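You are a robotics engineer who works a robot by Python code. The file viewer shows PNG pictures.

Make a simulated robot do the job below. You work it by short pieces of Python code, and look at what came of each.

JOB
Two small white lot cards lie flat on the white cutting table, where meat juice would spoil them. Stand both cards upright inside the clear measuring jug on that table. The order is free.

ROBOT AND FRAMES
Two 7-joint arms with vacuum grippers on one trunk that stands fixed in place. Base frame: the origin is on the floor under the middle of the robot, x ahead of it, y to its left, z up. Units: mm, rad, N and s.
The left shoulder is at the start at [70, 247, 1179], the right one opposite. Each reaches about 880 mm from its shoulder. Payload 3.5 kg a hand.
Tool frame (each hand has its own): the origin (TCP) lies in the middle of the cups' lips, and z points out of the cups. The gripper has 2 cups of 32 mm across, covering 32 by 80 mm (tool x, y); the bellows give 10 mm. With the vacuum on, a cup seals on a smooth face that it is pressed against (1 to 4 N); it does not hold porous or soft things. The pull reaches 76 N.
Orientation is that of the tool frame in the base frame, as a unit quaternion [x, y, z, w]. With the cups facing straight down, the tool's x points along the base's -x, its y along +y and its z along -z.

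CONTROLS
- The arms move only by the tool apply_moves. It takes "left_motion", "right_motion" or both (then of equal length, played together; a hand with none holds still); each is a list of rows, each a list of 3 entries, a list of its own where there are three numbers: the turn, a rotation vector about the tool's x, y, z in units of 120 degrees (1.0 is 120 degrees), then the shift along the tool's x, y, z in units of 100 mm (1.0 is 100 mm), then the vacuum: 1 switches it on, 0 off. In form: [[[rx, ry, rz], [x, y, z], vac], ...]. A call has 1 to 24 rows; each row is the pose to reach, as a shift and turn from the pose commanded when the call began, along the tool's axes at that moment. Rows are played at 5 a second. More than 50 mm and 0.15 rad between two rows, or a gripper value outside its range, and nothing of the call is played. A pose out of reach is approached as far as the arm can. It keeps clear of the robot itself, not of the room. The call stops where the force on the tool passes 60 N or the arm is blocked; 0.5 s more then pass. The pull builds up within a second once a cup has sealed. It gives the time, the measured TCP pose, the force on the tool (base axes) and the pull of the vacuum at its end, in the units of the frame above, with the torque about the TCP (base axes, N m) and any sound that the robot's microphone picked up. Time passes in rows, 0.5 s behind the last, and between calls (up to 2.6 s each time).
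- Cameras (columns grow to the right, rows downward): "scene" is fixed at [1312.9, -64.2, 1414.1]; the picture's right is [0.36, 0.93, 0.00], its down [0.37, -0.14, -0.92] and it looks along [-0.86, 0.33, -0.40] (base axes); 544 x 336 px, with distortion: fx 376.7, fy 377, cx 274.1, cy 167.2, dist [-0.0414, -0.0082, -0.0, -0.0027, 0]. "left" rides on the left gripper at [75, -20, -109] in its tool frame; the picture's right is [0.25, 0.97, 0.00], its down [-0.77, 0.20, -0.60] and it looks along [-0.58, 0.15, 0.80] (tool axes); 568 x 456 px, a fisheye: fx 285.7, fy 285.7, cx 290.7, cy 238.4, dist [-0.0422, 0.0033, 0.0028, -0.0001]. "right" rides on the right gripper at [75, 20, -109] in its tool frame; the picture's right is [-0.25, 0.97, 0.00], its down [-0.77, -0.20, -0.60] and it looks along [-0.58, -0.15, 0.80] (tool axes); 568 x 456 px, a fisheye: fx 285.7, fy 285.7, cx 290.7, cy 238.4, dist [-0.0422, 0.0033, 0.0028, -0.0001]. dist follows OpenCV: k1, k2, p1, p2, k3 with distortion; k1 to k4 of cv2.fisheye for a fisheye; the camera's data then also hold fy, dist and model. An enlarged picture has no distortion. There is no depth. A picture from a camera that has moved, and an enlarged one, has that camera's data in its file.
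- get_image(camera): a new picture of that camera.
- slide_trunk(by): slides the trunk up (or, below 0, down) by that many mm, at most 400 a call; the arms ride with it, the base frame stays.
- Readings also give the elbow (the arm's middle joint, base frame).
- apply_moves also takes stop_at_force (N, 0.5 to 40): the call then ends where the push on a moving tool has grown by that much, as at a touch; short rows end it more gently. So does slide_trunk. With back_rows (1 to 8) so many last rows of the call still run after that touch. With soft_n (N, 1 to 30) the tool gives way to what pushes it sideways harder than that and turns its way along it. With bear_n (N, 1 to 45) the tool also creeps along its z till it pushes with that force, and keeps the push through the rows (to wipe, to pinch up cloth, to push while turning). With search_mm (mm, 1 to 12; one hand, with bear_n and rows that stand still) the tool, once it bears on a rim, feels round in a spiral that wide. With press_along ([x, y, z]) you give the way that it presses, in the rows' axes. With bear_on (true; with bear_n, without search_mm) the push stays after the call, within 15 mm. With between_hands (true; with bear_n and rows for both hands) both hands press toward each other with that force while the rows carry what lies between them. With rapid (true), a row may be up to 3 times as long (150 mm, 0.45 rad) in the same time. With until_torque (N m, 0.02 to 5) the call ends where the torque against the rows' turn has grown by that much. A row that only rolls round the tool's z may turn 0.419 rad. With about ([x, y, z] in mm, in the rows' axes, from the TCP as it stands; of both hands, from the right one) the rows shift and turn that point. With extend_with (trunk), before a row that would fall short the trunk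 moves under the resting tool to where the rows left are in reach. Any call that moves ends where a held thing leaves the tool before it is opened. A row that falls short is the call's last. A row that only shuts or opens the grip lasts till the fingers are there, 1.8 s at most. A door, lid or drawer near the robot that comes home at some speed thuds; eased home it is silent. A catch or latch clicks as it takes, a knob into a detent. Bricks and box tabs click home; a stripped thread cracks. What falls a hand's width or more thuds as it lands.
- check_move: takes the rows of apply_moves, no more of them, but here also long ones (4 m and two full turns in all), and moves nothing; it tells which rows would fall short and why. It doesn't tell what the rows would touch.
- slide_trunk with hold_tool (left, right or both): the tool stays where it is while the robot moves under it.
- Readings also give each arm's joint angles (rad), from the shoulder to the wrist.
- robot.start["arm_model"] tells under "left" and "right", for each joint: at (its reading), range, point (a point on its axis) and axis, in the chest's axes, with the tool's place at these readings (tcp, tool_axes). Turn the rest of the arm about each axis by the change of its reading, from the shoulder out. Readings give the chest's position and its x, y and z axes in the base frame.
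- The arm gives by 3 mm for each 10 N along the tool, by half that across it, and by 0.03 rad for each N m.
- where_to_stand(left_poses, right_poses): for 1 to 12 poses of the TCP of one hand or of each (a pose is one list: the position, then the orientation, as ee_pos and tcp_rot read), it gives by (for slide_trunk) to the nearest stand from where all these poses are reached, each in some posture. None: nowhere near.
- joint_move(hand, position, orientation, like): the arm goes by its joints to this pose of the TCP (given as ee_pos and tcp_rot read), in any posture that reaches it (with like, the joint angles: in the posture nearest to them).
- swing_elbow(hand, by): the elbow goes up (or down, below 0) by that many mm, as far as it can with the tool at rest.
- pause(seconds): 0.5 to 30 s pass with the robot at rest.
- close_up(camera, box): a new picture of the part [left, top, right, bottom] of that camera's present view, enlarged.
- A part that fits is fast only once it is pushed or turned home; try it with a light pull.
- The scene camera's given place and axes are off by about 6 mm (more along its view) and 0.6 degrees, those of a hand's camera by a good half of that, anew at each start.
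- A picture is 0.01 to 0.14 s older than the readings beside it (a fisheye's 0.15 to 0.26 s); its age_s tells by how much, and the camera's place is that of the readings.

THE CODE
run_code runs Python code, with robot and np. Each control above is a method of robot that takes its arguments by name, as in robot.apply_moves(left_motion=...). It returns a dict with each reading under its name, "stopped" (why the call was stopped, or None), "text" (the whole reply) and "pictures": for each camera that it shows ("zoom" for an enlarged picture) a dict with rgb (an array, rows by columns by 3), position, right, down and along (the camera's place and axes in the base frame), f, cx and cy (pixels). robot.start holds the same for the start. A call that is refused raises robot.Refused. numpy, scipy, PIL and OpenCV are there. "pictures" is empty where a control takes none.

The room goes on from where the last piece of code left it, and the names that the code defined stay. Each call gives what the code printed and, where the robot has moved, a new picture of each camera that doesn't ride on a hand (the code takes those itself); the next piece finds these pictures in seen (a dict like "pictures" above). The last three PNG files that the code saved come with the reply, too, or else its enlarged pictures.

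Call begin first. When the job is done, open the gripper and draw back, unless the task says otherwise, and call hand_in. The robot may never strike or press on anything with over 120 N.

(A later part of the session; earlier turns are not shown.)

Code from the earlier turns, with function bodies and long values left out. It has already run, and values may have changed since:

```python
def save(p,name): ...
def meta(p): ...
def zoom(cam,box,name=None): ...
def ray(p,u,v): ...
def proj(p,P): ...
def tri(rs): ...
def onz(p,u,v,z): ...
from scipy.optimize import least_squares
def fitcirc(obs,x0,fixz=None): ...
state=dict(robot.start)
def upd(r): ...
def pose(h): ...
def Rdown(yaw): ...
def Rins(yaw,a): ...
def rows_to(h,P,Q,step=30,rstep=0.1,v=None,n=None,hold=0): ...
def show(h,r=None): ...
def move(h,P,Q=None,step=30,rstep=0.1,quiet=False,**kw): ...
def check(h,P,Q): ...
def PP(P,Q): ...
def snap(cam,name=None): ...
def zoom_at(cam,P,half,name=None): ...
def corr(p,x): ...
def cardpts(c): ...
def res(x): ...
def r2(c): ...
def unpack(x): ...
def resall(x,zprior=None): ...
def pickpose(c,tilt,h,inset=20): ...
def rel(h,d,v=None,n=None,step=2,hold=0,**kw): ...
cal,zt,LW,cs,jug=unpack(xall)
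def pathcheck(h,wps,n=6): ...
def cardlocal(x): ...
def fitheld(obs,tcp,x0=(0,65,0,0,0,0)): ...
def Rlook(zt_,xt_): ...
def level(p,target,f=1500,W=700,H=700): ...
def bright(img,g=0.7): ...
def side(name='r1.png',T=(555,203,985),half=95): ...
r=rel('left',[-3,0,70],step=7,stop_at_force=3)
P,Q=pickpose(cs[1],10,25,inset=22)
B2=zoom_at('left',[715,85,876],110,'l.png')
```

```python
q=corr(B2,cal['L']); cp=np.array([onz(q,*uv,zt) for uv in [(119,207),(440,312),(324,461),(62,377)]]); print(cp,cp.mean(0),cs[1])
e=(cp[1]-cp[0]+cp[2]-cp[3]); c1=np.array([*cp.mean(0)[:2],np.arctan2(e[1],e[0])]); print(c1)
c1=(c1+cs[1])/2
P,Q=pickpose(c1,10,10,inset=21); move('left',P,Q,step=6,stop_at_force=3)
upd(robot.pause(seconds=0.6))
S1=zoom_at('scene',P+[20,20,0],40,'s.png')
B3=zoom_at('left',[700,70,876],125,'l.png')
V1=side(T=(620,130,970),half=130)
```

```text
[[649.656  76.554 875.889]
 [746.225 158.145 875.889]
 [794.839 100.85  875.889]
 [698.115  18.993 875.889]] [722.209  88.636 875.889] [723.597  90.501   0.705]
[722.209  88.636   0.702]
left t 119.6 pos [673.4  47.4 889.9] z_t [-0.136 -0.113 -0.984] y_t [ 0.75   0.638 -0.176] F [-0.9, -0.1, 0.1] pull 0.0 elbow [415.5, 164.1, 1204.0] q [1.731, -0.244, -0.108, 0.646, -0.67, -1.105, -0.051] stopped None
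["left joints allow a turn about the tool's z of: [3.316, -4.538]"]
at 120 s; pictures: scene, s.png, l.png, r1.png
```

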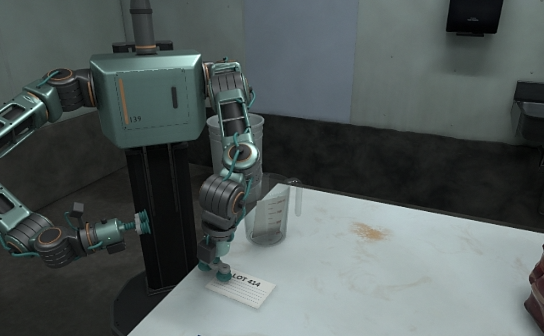

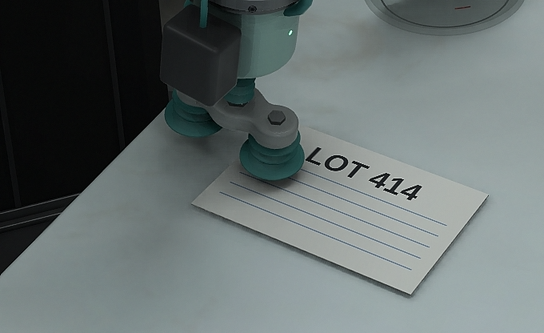

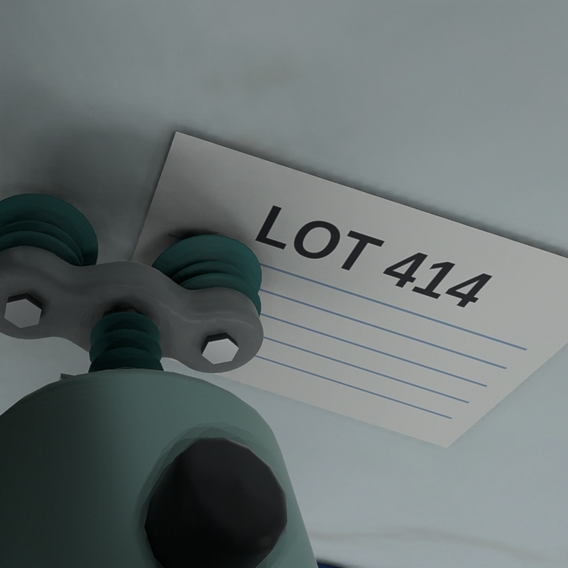

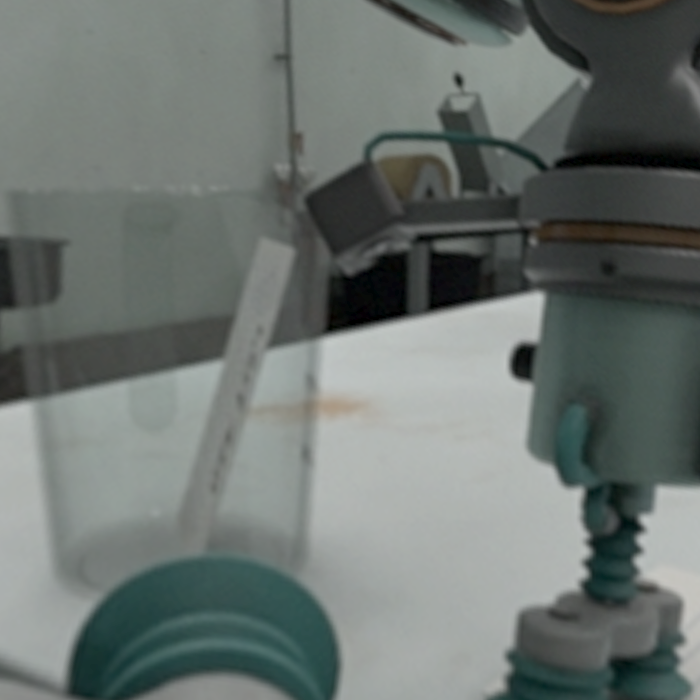

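```python
r=rel('left',[0,0,-4],v=1,step=1)
for i in range(9):
    r=rel('left',[0,0,-1],step=1,hold=3)
    print(r.get('left_mean force'),r['left_wrist_torque'])
    if r['left_pull']>2 or r['left_mean force'][2]>3: break
if r['left_pull']>2:
    r=rel('left',[0,0,30],step=3,stop_at_force=6)
r=upd(robot.pause(seconds=0.6)); print(r['left_pull'])
p0,r0=pose('left')
H2=zoom_at('left',p0+r0.apply([0,60,0]),130,'a5.png')
HS2=zoom_at('scene',p0+r0.apply([0,50,0]),45,'s.png')
```

```text
left t 121.4 pos [673.2  46.9 886.2] z_t [-0.136 -0.113 -0.984] y_t [ 0.75   0.638 -0.176] F [-0.1, 0.5, 0.6] pull 0.0 elbow [418.1, 165.5, 1201.5] q [1.721, -0.244, -0.11, 0.641, -0.665, -1.101, -0.054] stopped None
left t 122.2 pos [672.5  46.8 885. ] z_t [-0.136 -0.113 -0.984] y_t [ 0.75   0.638 -0.176] F [-0.6, -1.0, -1.4] pull 0.1 elbow [416.3, 164.2, 1199.9] q [1.717, -0.244, -0.11, 0.637, -0.663, -1.101, -0.056] stopped None
[-0.19, 0.06, -0.29] [-0.02, 0.0, 0.0]
left t 123.1 pos [673.4  49.8 883.4] z_t [-0.136 -0.113 -0.984] y_t [ 0.75   0.638 -0.176] F [0.0, -0.5, -0.3] pull 0.0 elbow [421.0, 163.4, 1197.7] q [1.714, -0.243, -0.11, 0.632, -0.661, -1.103, -0.058] stopped None
[-0.36, -0.19, -0.02] [-0.02, 0.0, -0.03]
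left t 124.0 pos [673.4  49.8 883.3] z_t [-0.136 -0.113 -0.984] y_t [ 0.75   0.638 -0.176] F [-0.6, -0.8, -1.0] pull 0.0 elbow [421.0, 163.4, 1197.7] q [1.714, -0.243, -0.11, 0.632, -0.661, -1.103, -0.058] stopped None
[0.32, 0.38, 0.3] [0.02, 0.03, -0.01]
left t 124.9 pos [674.2  47.5 881.4] z_t [-0.127 -0.104 -0.986] y_t [ 0.75   0.641 -0.164] F [-1.1, -0.5, 0.5] pull 5.4 elbow [417.1, 161.8, 1202.4] q [1.719, -0.251, -0.126, 0.644, -0.661, -1.084, -0.056] stopped None
[-0.1, -0.13, -0.01] [0.15, -0.12, 0.0]
left t 127.3 pos [673.6  48.9 911.7] z_t [-0.131 -0.113 -0.985] y_t [ 0.75   0.638 -0.173] F [0.1, -0.4, -0.8] pull 5.1 elbow [414.5, 162.2, 1223.3] q [1.784, -0.244, -0.103, 0.688, -0.686, -1.105, -0.04] stopped None
5.6
at 128 s; pictures: scene, a5.png, s.png
```

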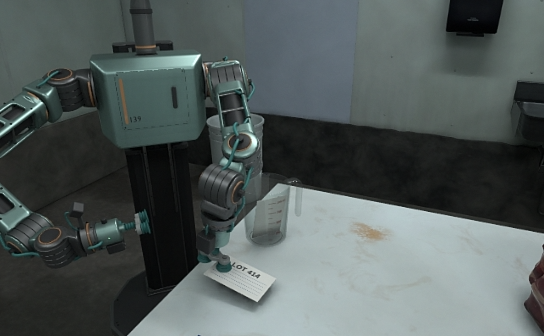

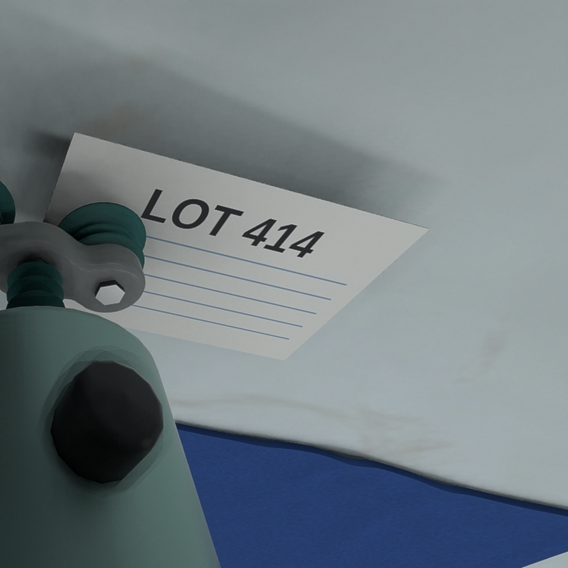

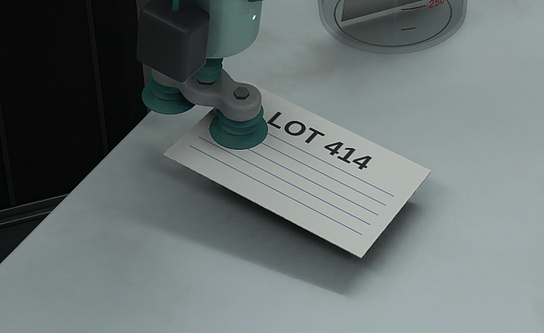

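```python
held2=fitheld([('L',H2,[(74,132),(429,229),(286,360),None],1),('S',HS2,[None,(431,170),(360,258),(163,154)],0.3)],H2['tcp'])
def mv(*a,**k):
    r=move('left',*a,**k); assert r['left_pull']>2 and not r['stopped']
mv([674,48,1075],step=12)
mv([640,170,1110],Rdown(0),step=15,rstep=0.06)
mv([630,290,1130],Rdown(80),step=15,rstep=0.06)
mv([610,290,1195],Rins(0,10),step=15,rstep=0.06)
mv([582,204,1165],Rins(0,10),step=12)
upd(robot.pause(seconds=0.6))
V1=side()
S1=zoom_at('scene',[565,203,1000],75,'s.png')
L1=zoom_at('left',[565,203,990],110,'l.png')
```

```text
held [-2.17  64.013 -0.765] [-2.182 -0.59  -0.024] [ 0.538  0.44   0.518 -0.851 -0.535  0.497 -1.444  0.1   -1.222 -0.423
 -1.375  0.062  0.759]
[[ 35.789   0.55    2.044]
 [ 35.866 127.458  -2.791]
 [-40.129 127.475  -3.574]
 [-40.207   0.567   1.261]]
left t 131.1 pos [ 672.5   45.8 1075. ] z_t [-0.129 -0.112 -0.985] y_t [ 0.751  0.638 -0.17 ] F [1.1, -0.9, 0.4] pull 5.5 elbow [401.0, 183.5, 1301.2] q [2.012, -0.173, 0.11, 0.665, -0.721, -1.403, 0.045] stopped None
["left joints allow a turn about the tool's z of: [3.316, -4.538]"]
left t 134.6 pos [ 641.9  171.4 1109.6] z_t [-0.006  0.    -1.   ] y_t [ 0.002  1.    -0.   ] F [0.1, 0.0, 0.3] pull 5.6 elbow [338.7, 186.8, 1414.9] q [2.379, -0.178, -0.15, 1.255, -0.517, -1.087, 0.476] stopped None
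["left joints allow a turn about the tool's z of: [4.014, -3.84]"]
left t 139.8 pos [ 627.3  288.2 1129.7] z_t [ 0.005 -0.003 -1.   ] y_t [-0.985  0.173 -0.006] F [-0.2, 0.0, -0.5] pull 5.1 elbow [315.0, 261.8, 1439.5] q [2.475, 0.03, -0.103, 1.363, -0.094, -1.105, 1.381] stopped None
["left joints allow a turn about the tool's z of: [5.236, -2.618]"]
left t 145.1 pos [ 612.2  290.6 1196. ] z_t [ 0.985 -0.002 -0.173] y_t [-0.173  0.004 -0.985] F [0.3, -0.3, 0.2] pull 5.3 elbow [224.6, 308.7, 1498.2] q [2.777, 0.169, -0.091, 2.231, -0.182, 0.841, 1.281] stopped None
["left joints allow a turn about the tool's z of: [2.618, -1.92]"]
left t 147.4 pos [ 581.7  203.6 1166.2] z_t [ 0.985 -0.002 -0.173] y_t [-0.173  0.004 -0.985] F [0.8, -0.5, -0.5] pull 5.5 elbow [235.8, 183.7, 1490.9] q [2.738, -0.164, 0.152, 2.337, 0.33, 0.97, 1.967] stopped None
["left joints allow a turn about the tool's z of: [1.047, -1.047]"]
at 148 s; pictures: scene, r1.png, s.png, l.png
```

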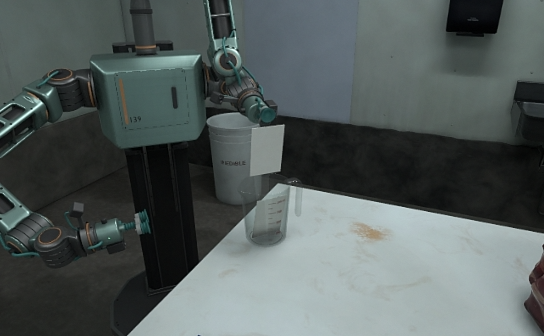

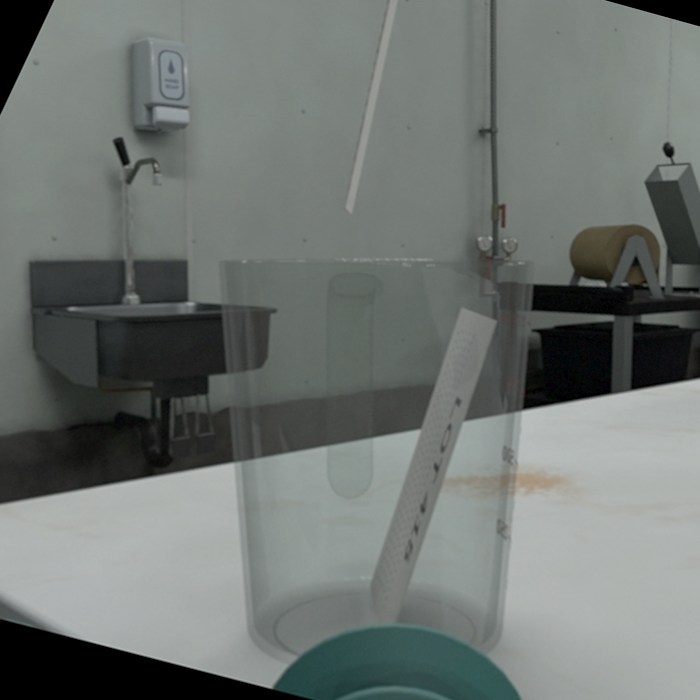

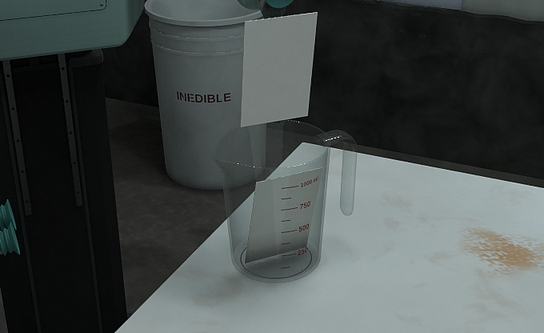

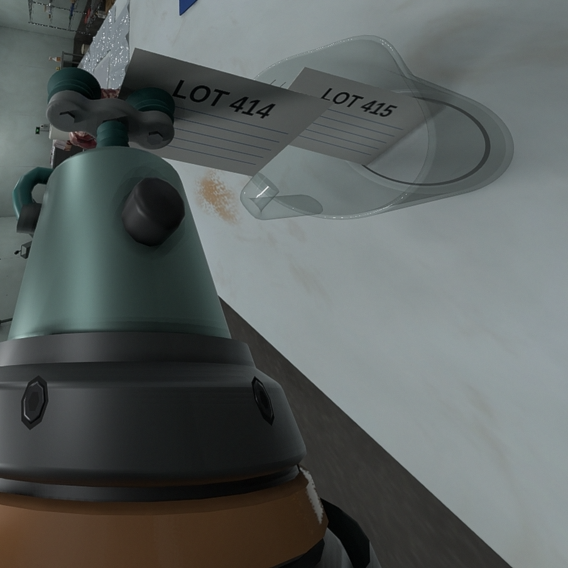

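```python
mv([588,201.5,1110],Rins(0,10),step=5,stop_at_force=3)
mv([592,201.5,1056],Rins(0,10),step=5,stop_at_force=3)
upd(robot.pause(seconds=0.6))
V1=side()
S1=zoom_at('scene',[565,203,980],55,'s.png')
L1=zoom_at('left',[575,203,970],120,'l.png')
p0,r0=pose('left'); print([p0+r0.apply(c) for c in cardlocal(held2)])
```

```text
left t 151.0 pos [ 588.   201.1 1109.1] z_t [ 0.985  0.005 -0.174] y_t [-0.174 -0.001 -0.985] F [-0.3, 1.2, 0.1] pull 5.6 elbow [299.8, 182.7, 1446.3] q [2.52, -0.159, 0.239, 2.307, 0.686, 1.101, 2.239] stopped None
["left joints allow a turn about the tool's z of: [0.524, -1.222]"]
left t 154.2 pos [ 592.3  201.  1054. ] z_t [ 0.985  0.005 -0.174] y_t [-0.174 -0.001 -0.985] F [0.6, 0.1, -0.1] pull 5.1 elbow [356.2, 188.7, 1387.2] q [2.283, -0.131, 0.314, 2.243, 1.098, 1.197, 2.534] stopped None
["left joints allow a turn about the tool's z of: [0.524, -4.712]"]
[array([ 594.198,  165.321, 1053.222]), array([567.3  , 165.037, 929.103]), array([566.141, 241.029, 929.181]), array([ 593.039,  241.312, 1053.299])]
at 155 s; pictures: scene, r1.png, s.png, l.png
```

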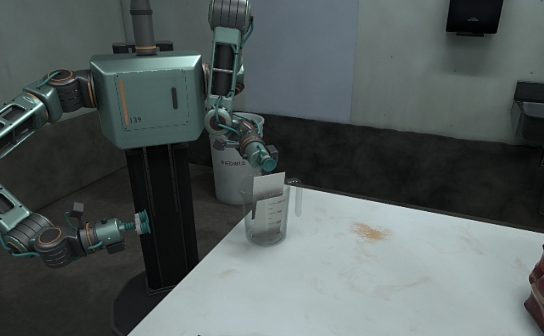

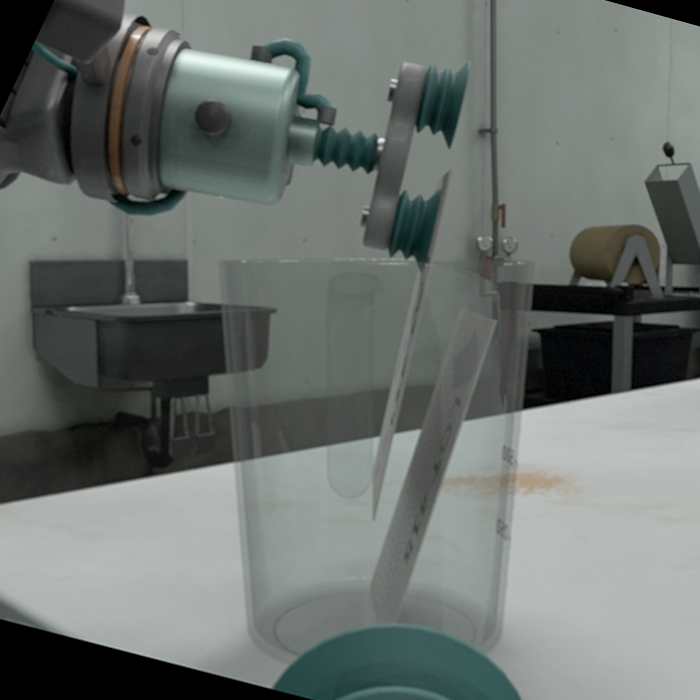

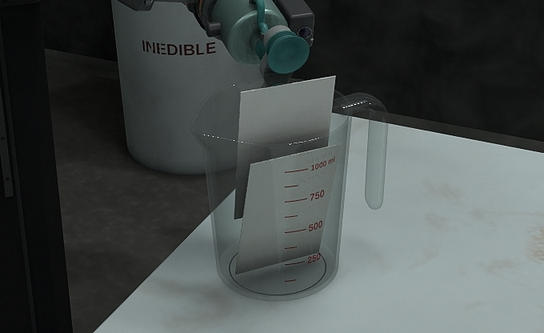

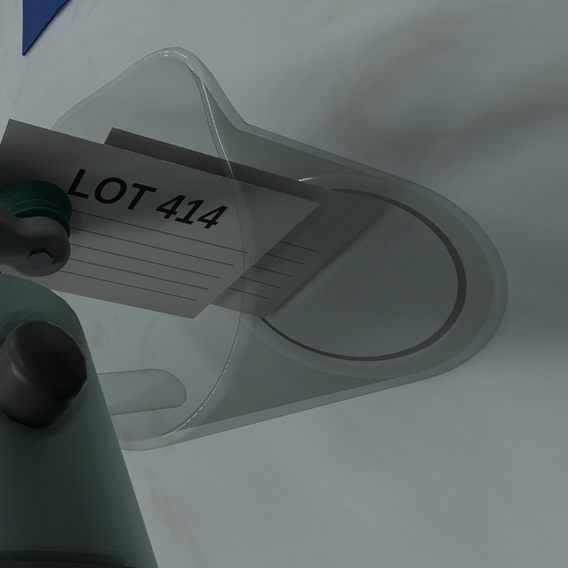

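```python
r=rel('left',[-2.5,0,-20],step=3,stop_at_force=2)
upd(robot.pause(seconds=0.6))
V1=side()
L1=zoom_at('left',[575,203,970],120,'l.png')
```

```text
left t 157.0 pos [ 589.8  202.7 1035.9] z_t [ 0.985 -0.    -0.175] y_t [-0.175 -0.004 -0.985] F [-0.1, 0.1, 0.5] pull 5.7 elbow [377.5, 193.5, 1355.8] q [2.18, -0.117, 0.346, 2.225, 1.328, 1.239, 2.717] stopped None
at 158 s; pictures: scene, r1.png, l.png
```

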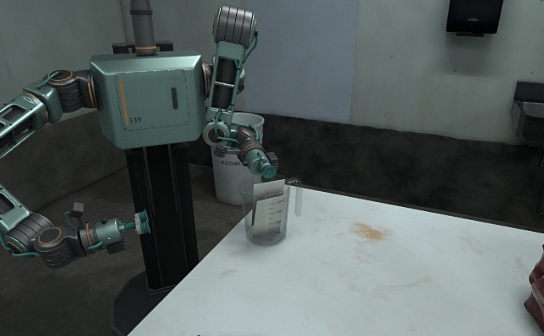

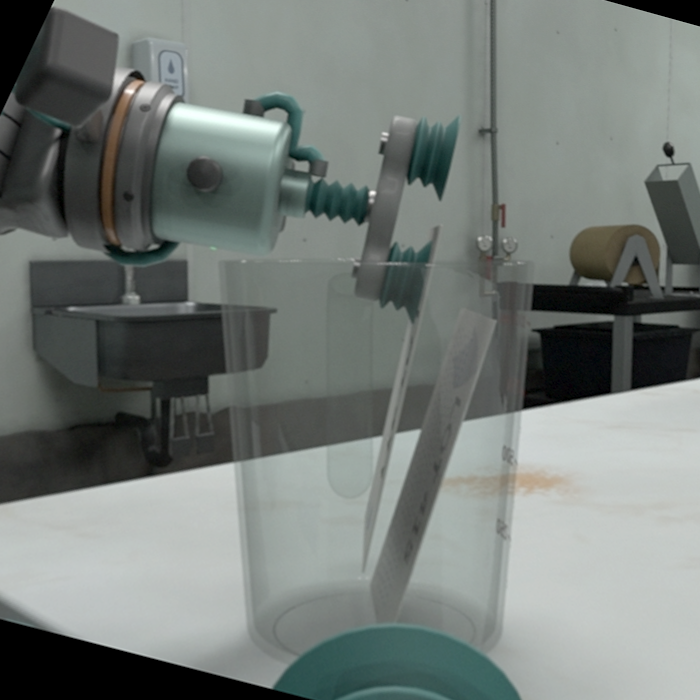

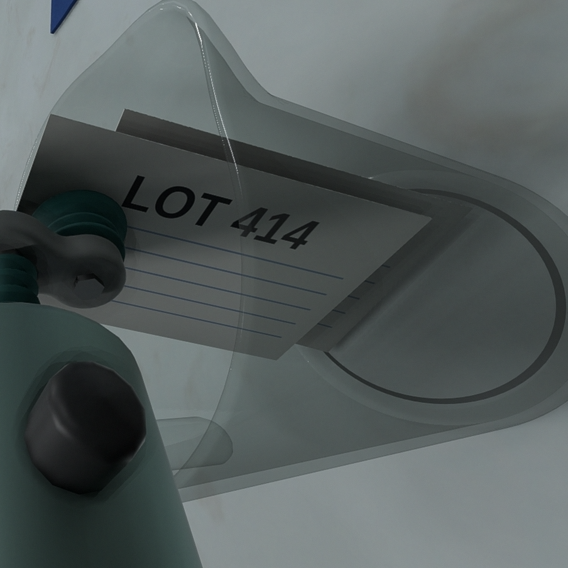

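```python
r=rel('left',[2,0,0],step=1,hold=3)
r=rel('left',[0,0,0],v=0,n=5)
r=upd(robot.pause(seconds=1.5))
V1=side()
S1=zoom_at('scene',[565,203,980],55,'s.png')
L1=zoom_at('left',[575,203,960],120,'l.png')
```

```text
left t 158.7 pos [ 590.5  201.8 1035.9] z_t [ 0.985  0.002 -0.175] y_t [-0.175 -0.002 -0.985] F [0.0, -0.4, -0.8] pull 5.4 elbow [373.5, 193.8, 1359.5] q [2.192, -0.117, 0.337, 2.22, 1.269, 1.236, 2.665] stopped None
left t 160.7 pos [ 590.7  201.4 1035.5] z_t [ 0.984  0.001 -0.178] y_t [-0.178 -0.001 -0.984] F [0.6, -0.9, -0.6] pull 0.1 elbow [373.5, 193.8, 1359.5] q [2.192, -0.117, 0.337, 2.218, 1.265, 1.236, 2.662] stopped None
at 162 s; pictures: scene, r1.png, s.png, l.png
```

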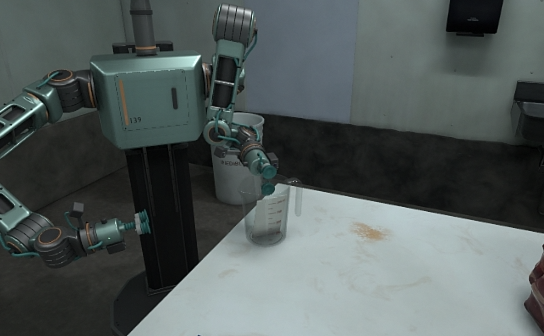

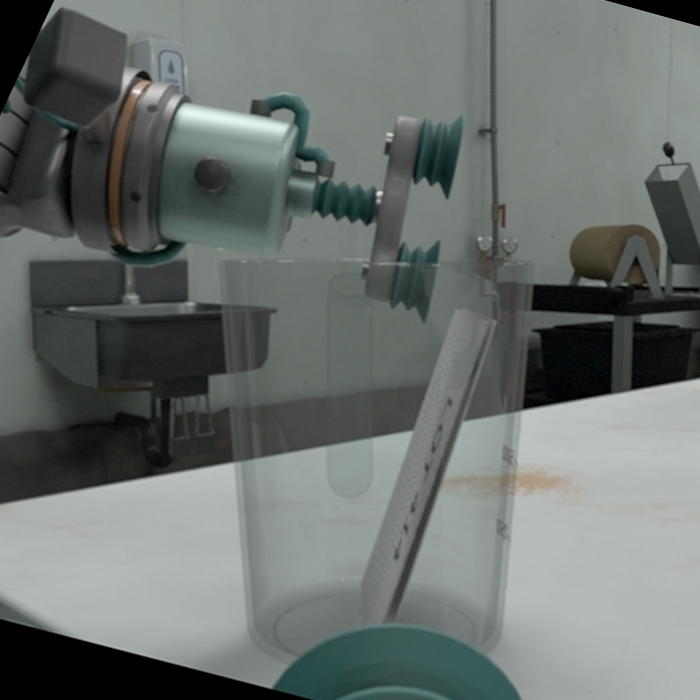

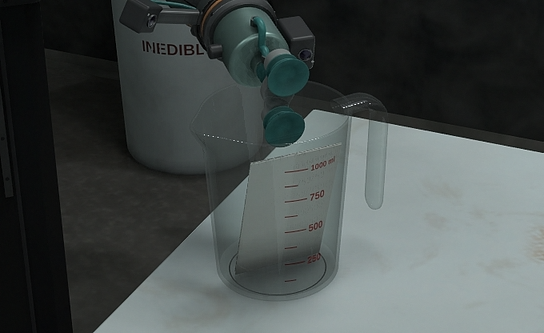

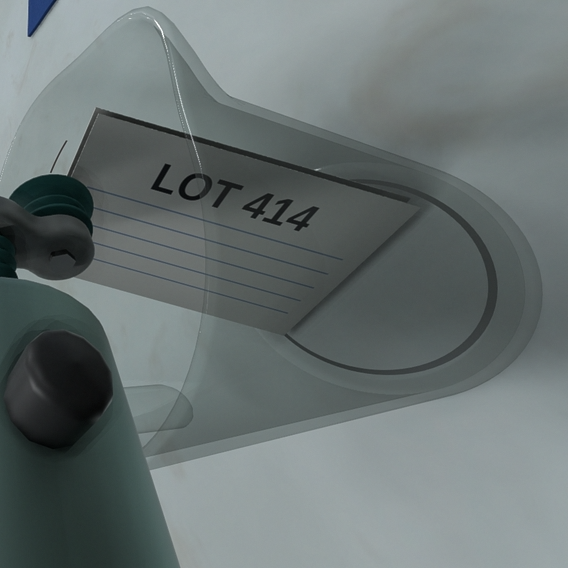

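```python
r=rel('left',[-3,0,75],step=7,stop_at_force=3)
move('left',[560,400,1200],Rins(0,10))
upd(robot.pause(seconds=1))
Va=side('ra.png')
upd(robot.pause(seconds=20))
Vb=side('rb.png')
S1=zoom_at('scene',[565,203,960],55,'s.png')
# lean of card 414 from the left hand camera's last view
qL=corr(L1,cal['L'])
def rs(x):
    return np.concatenate([proj(qL,P)-uv for P,uv in zip(cardlocal(x),[(98,113),(420,207),(289,333)])]+[[(cardlocal(x)[1][2]-cardlocal(x)[2][2])*3]])
s=least_squares(rs,np.r_[585,203,940,Rins(0,18).as_rotvec()],x_scale=[1,1,1,.01,.01,.01]); c=np.array(cardlocal(s.x)); print(c,s.fun)
d=c[0]-c[1]; print('lean',np.degrees(np.arccos(d[2]/np.linalg.norm(d))))
```

```text
left t 165.7 pos [ 588.3  201.3 1111.8] z_t [ 0.985  0.001 -0.174] y_t [-0.174 -0.003 -0.985] F [0.3, -0.1, -1.4] pull 0.0 elbow [301.4, 214.7, 1452.9] q [2.513, -0.066, 0.293, 2.307, 0.707, 1.108, 2.154] stopped None
left t 167.8 pos [ 561.7  398.2 1201.2] z_t [ 0.984 -0.002 -0.177] y_t [-0.177 -0.004 -0.984] F [-0.3, -0.3, -0.4] pull 0.1 elbow [152.0, 437.7, 1472.1] q [2.96, 0.531, -0.384, 2.278, -0.494, 0.649, 0.73] stopped None
["left joints allow a turn about the tool's z of: [3.84, -2.269]"]
[[616.181 170.901 993.261]
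 [568.373 165.862 875.71 ]
 [561.7   241.566 875.179]
 [609.508 246.605 992.73 ]] [ 1.071 -0.409 -0.222 -1.065 -1.045  1.869  1.593]
lean 22.242327863886914
at 189 s; pictures: scene, ra.png, rb.png, s.png
```

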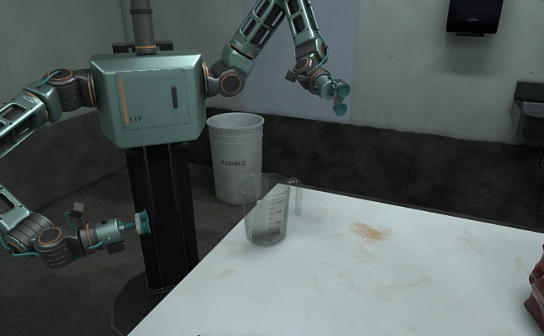

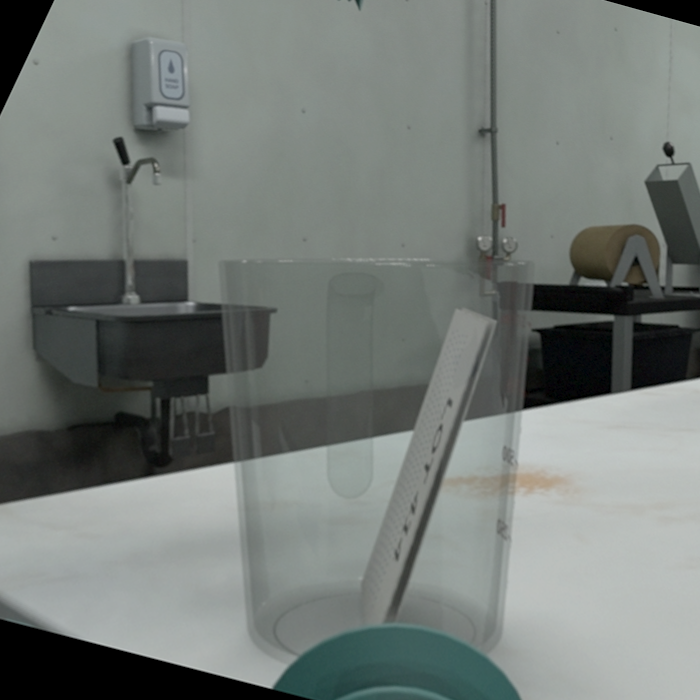

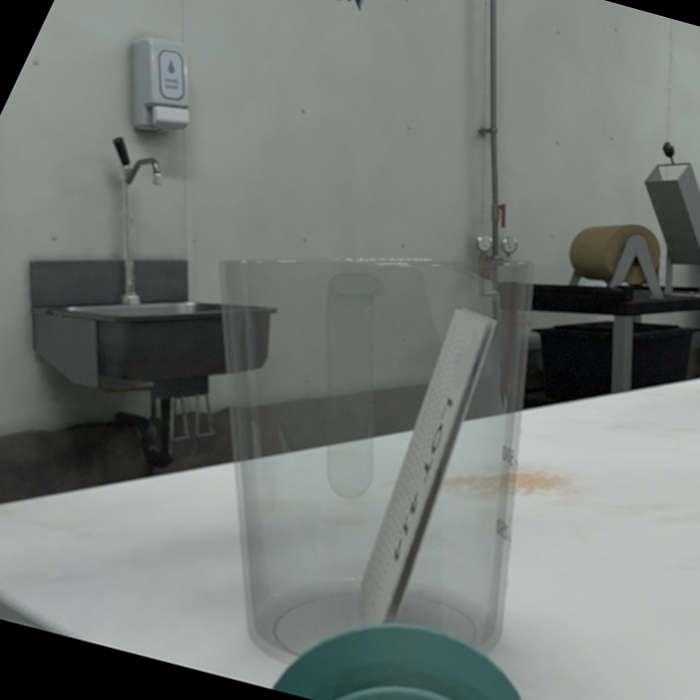

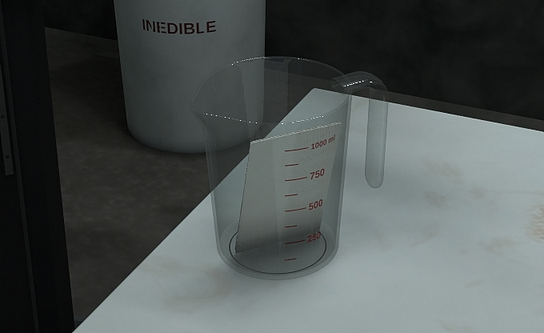

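```python
move('right',[500,-200,1100],Rlook([0,1,-0.6],[0,0,1]))
upd(robot.pause(seconds=1)); print(state['left_pull'],state['right_pull'])
S1=zoom_at('scene',[565,203,960],55,'s.png')
```

```text
right t 190.7 pos [ 500.5 -201.3 1098.4] z_t [ 0.     0.861 -0.508] y_t [ 1.    -0.002 -0.003] F [0.2, -0.3, -0.5] pull 0.0 elbow [239.1, -554.9, 1251.0] q [2.044, 1.117, 1.129, 1.913, 0.499, -0.787, 1.281] stopped None
["right joints allow a turn about the tool's z of: [1.745, -4.538]"]
0.0 0.2
at 192 s; pictures: scene, s.png
```

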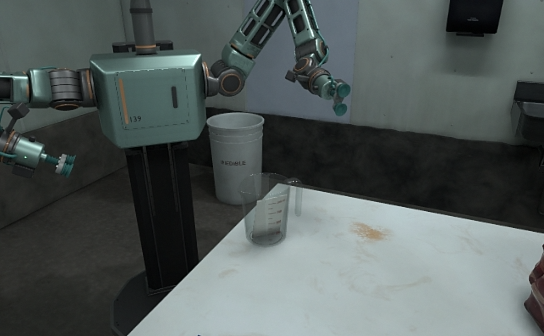

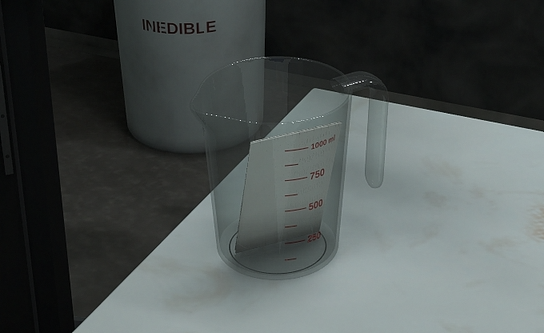

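Request:
hand_in()

```text
Handed in.
```

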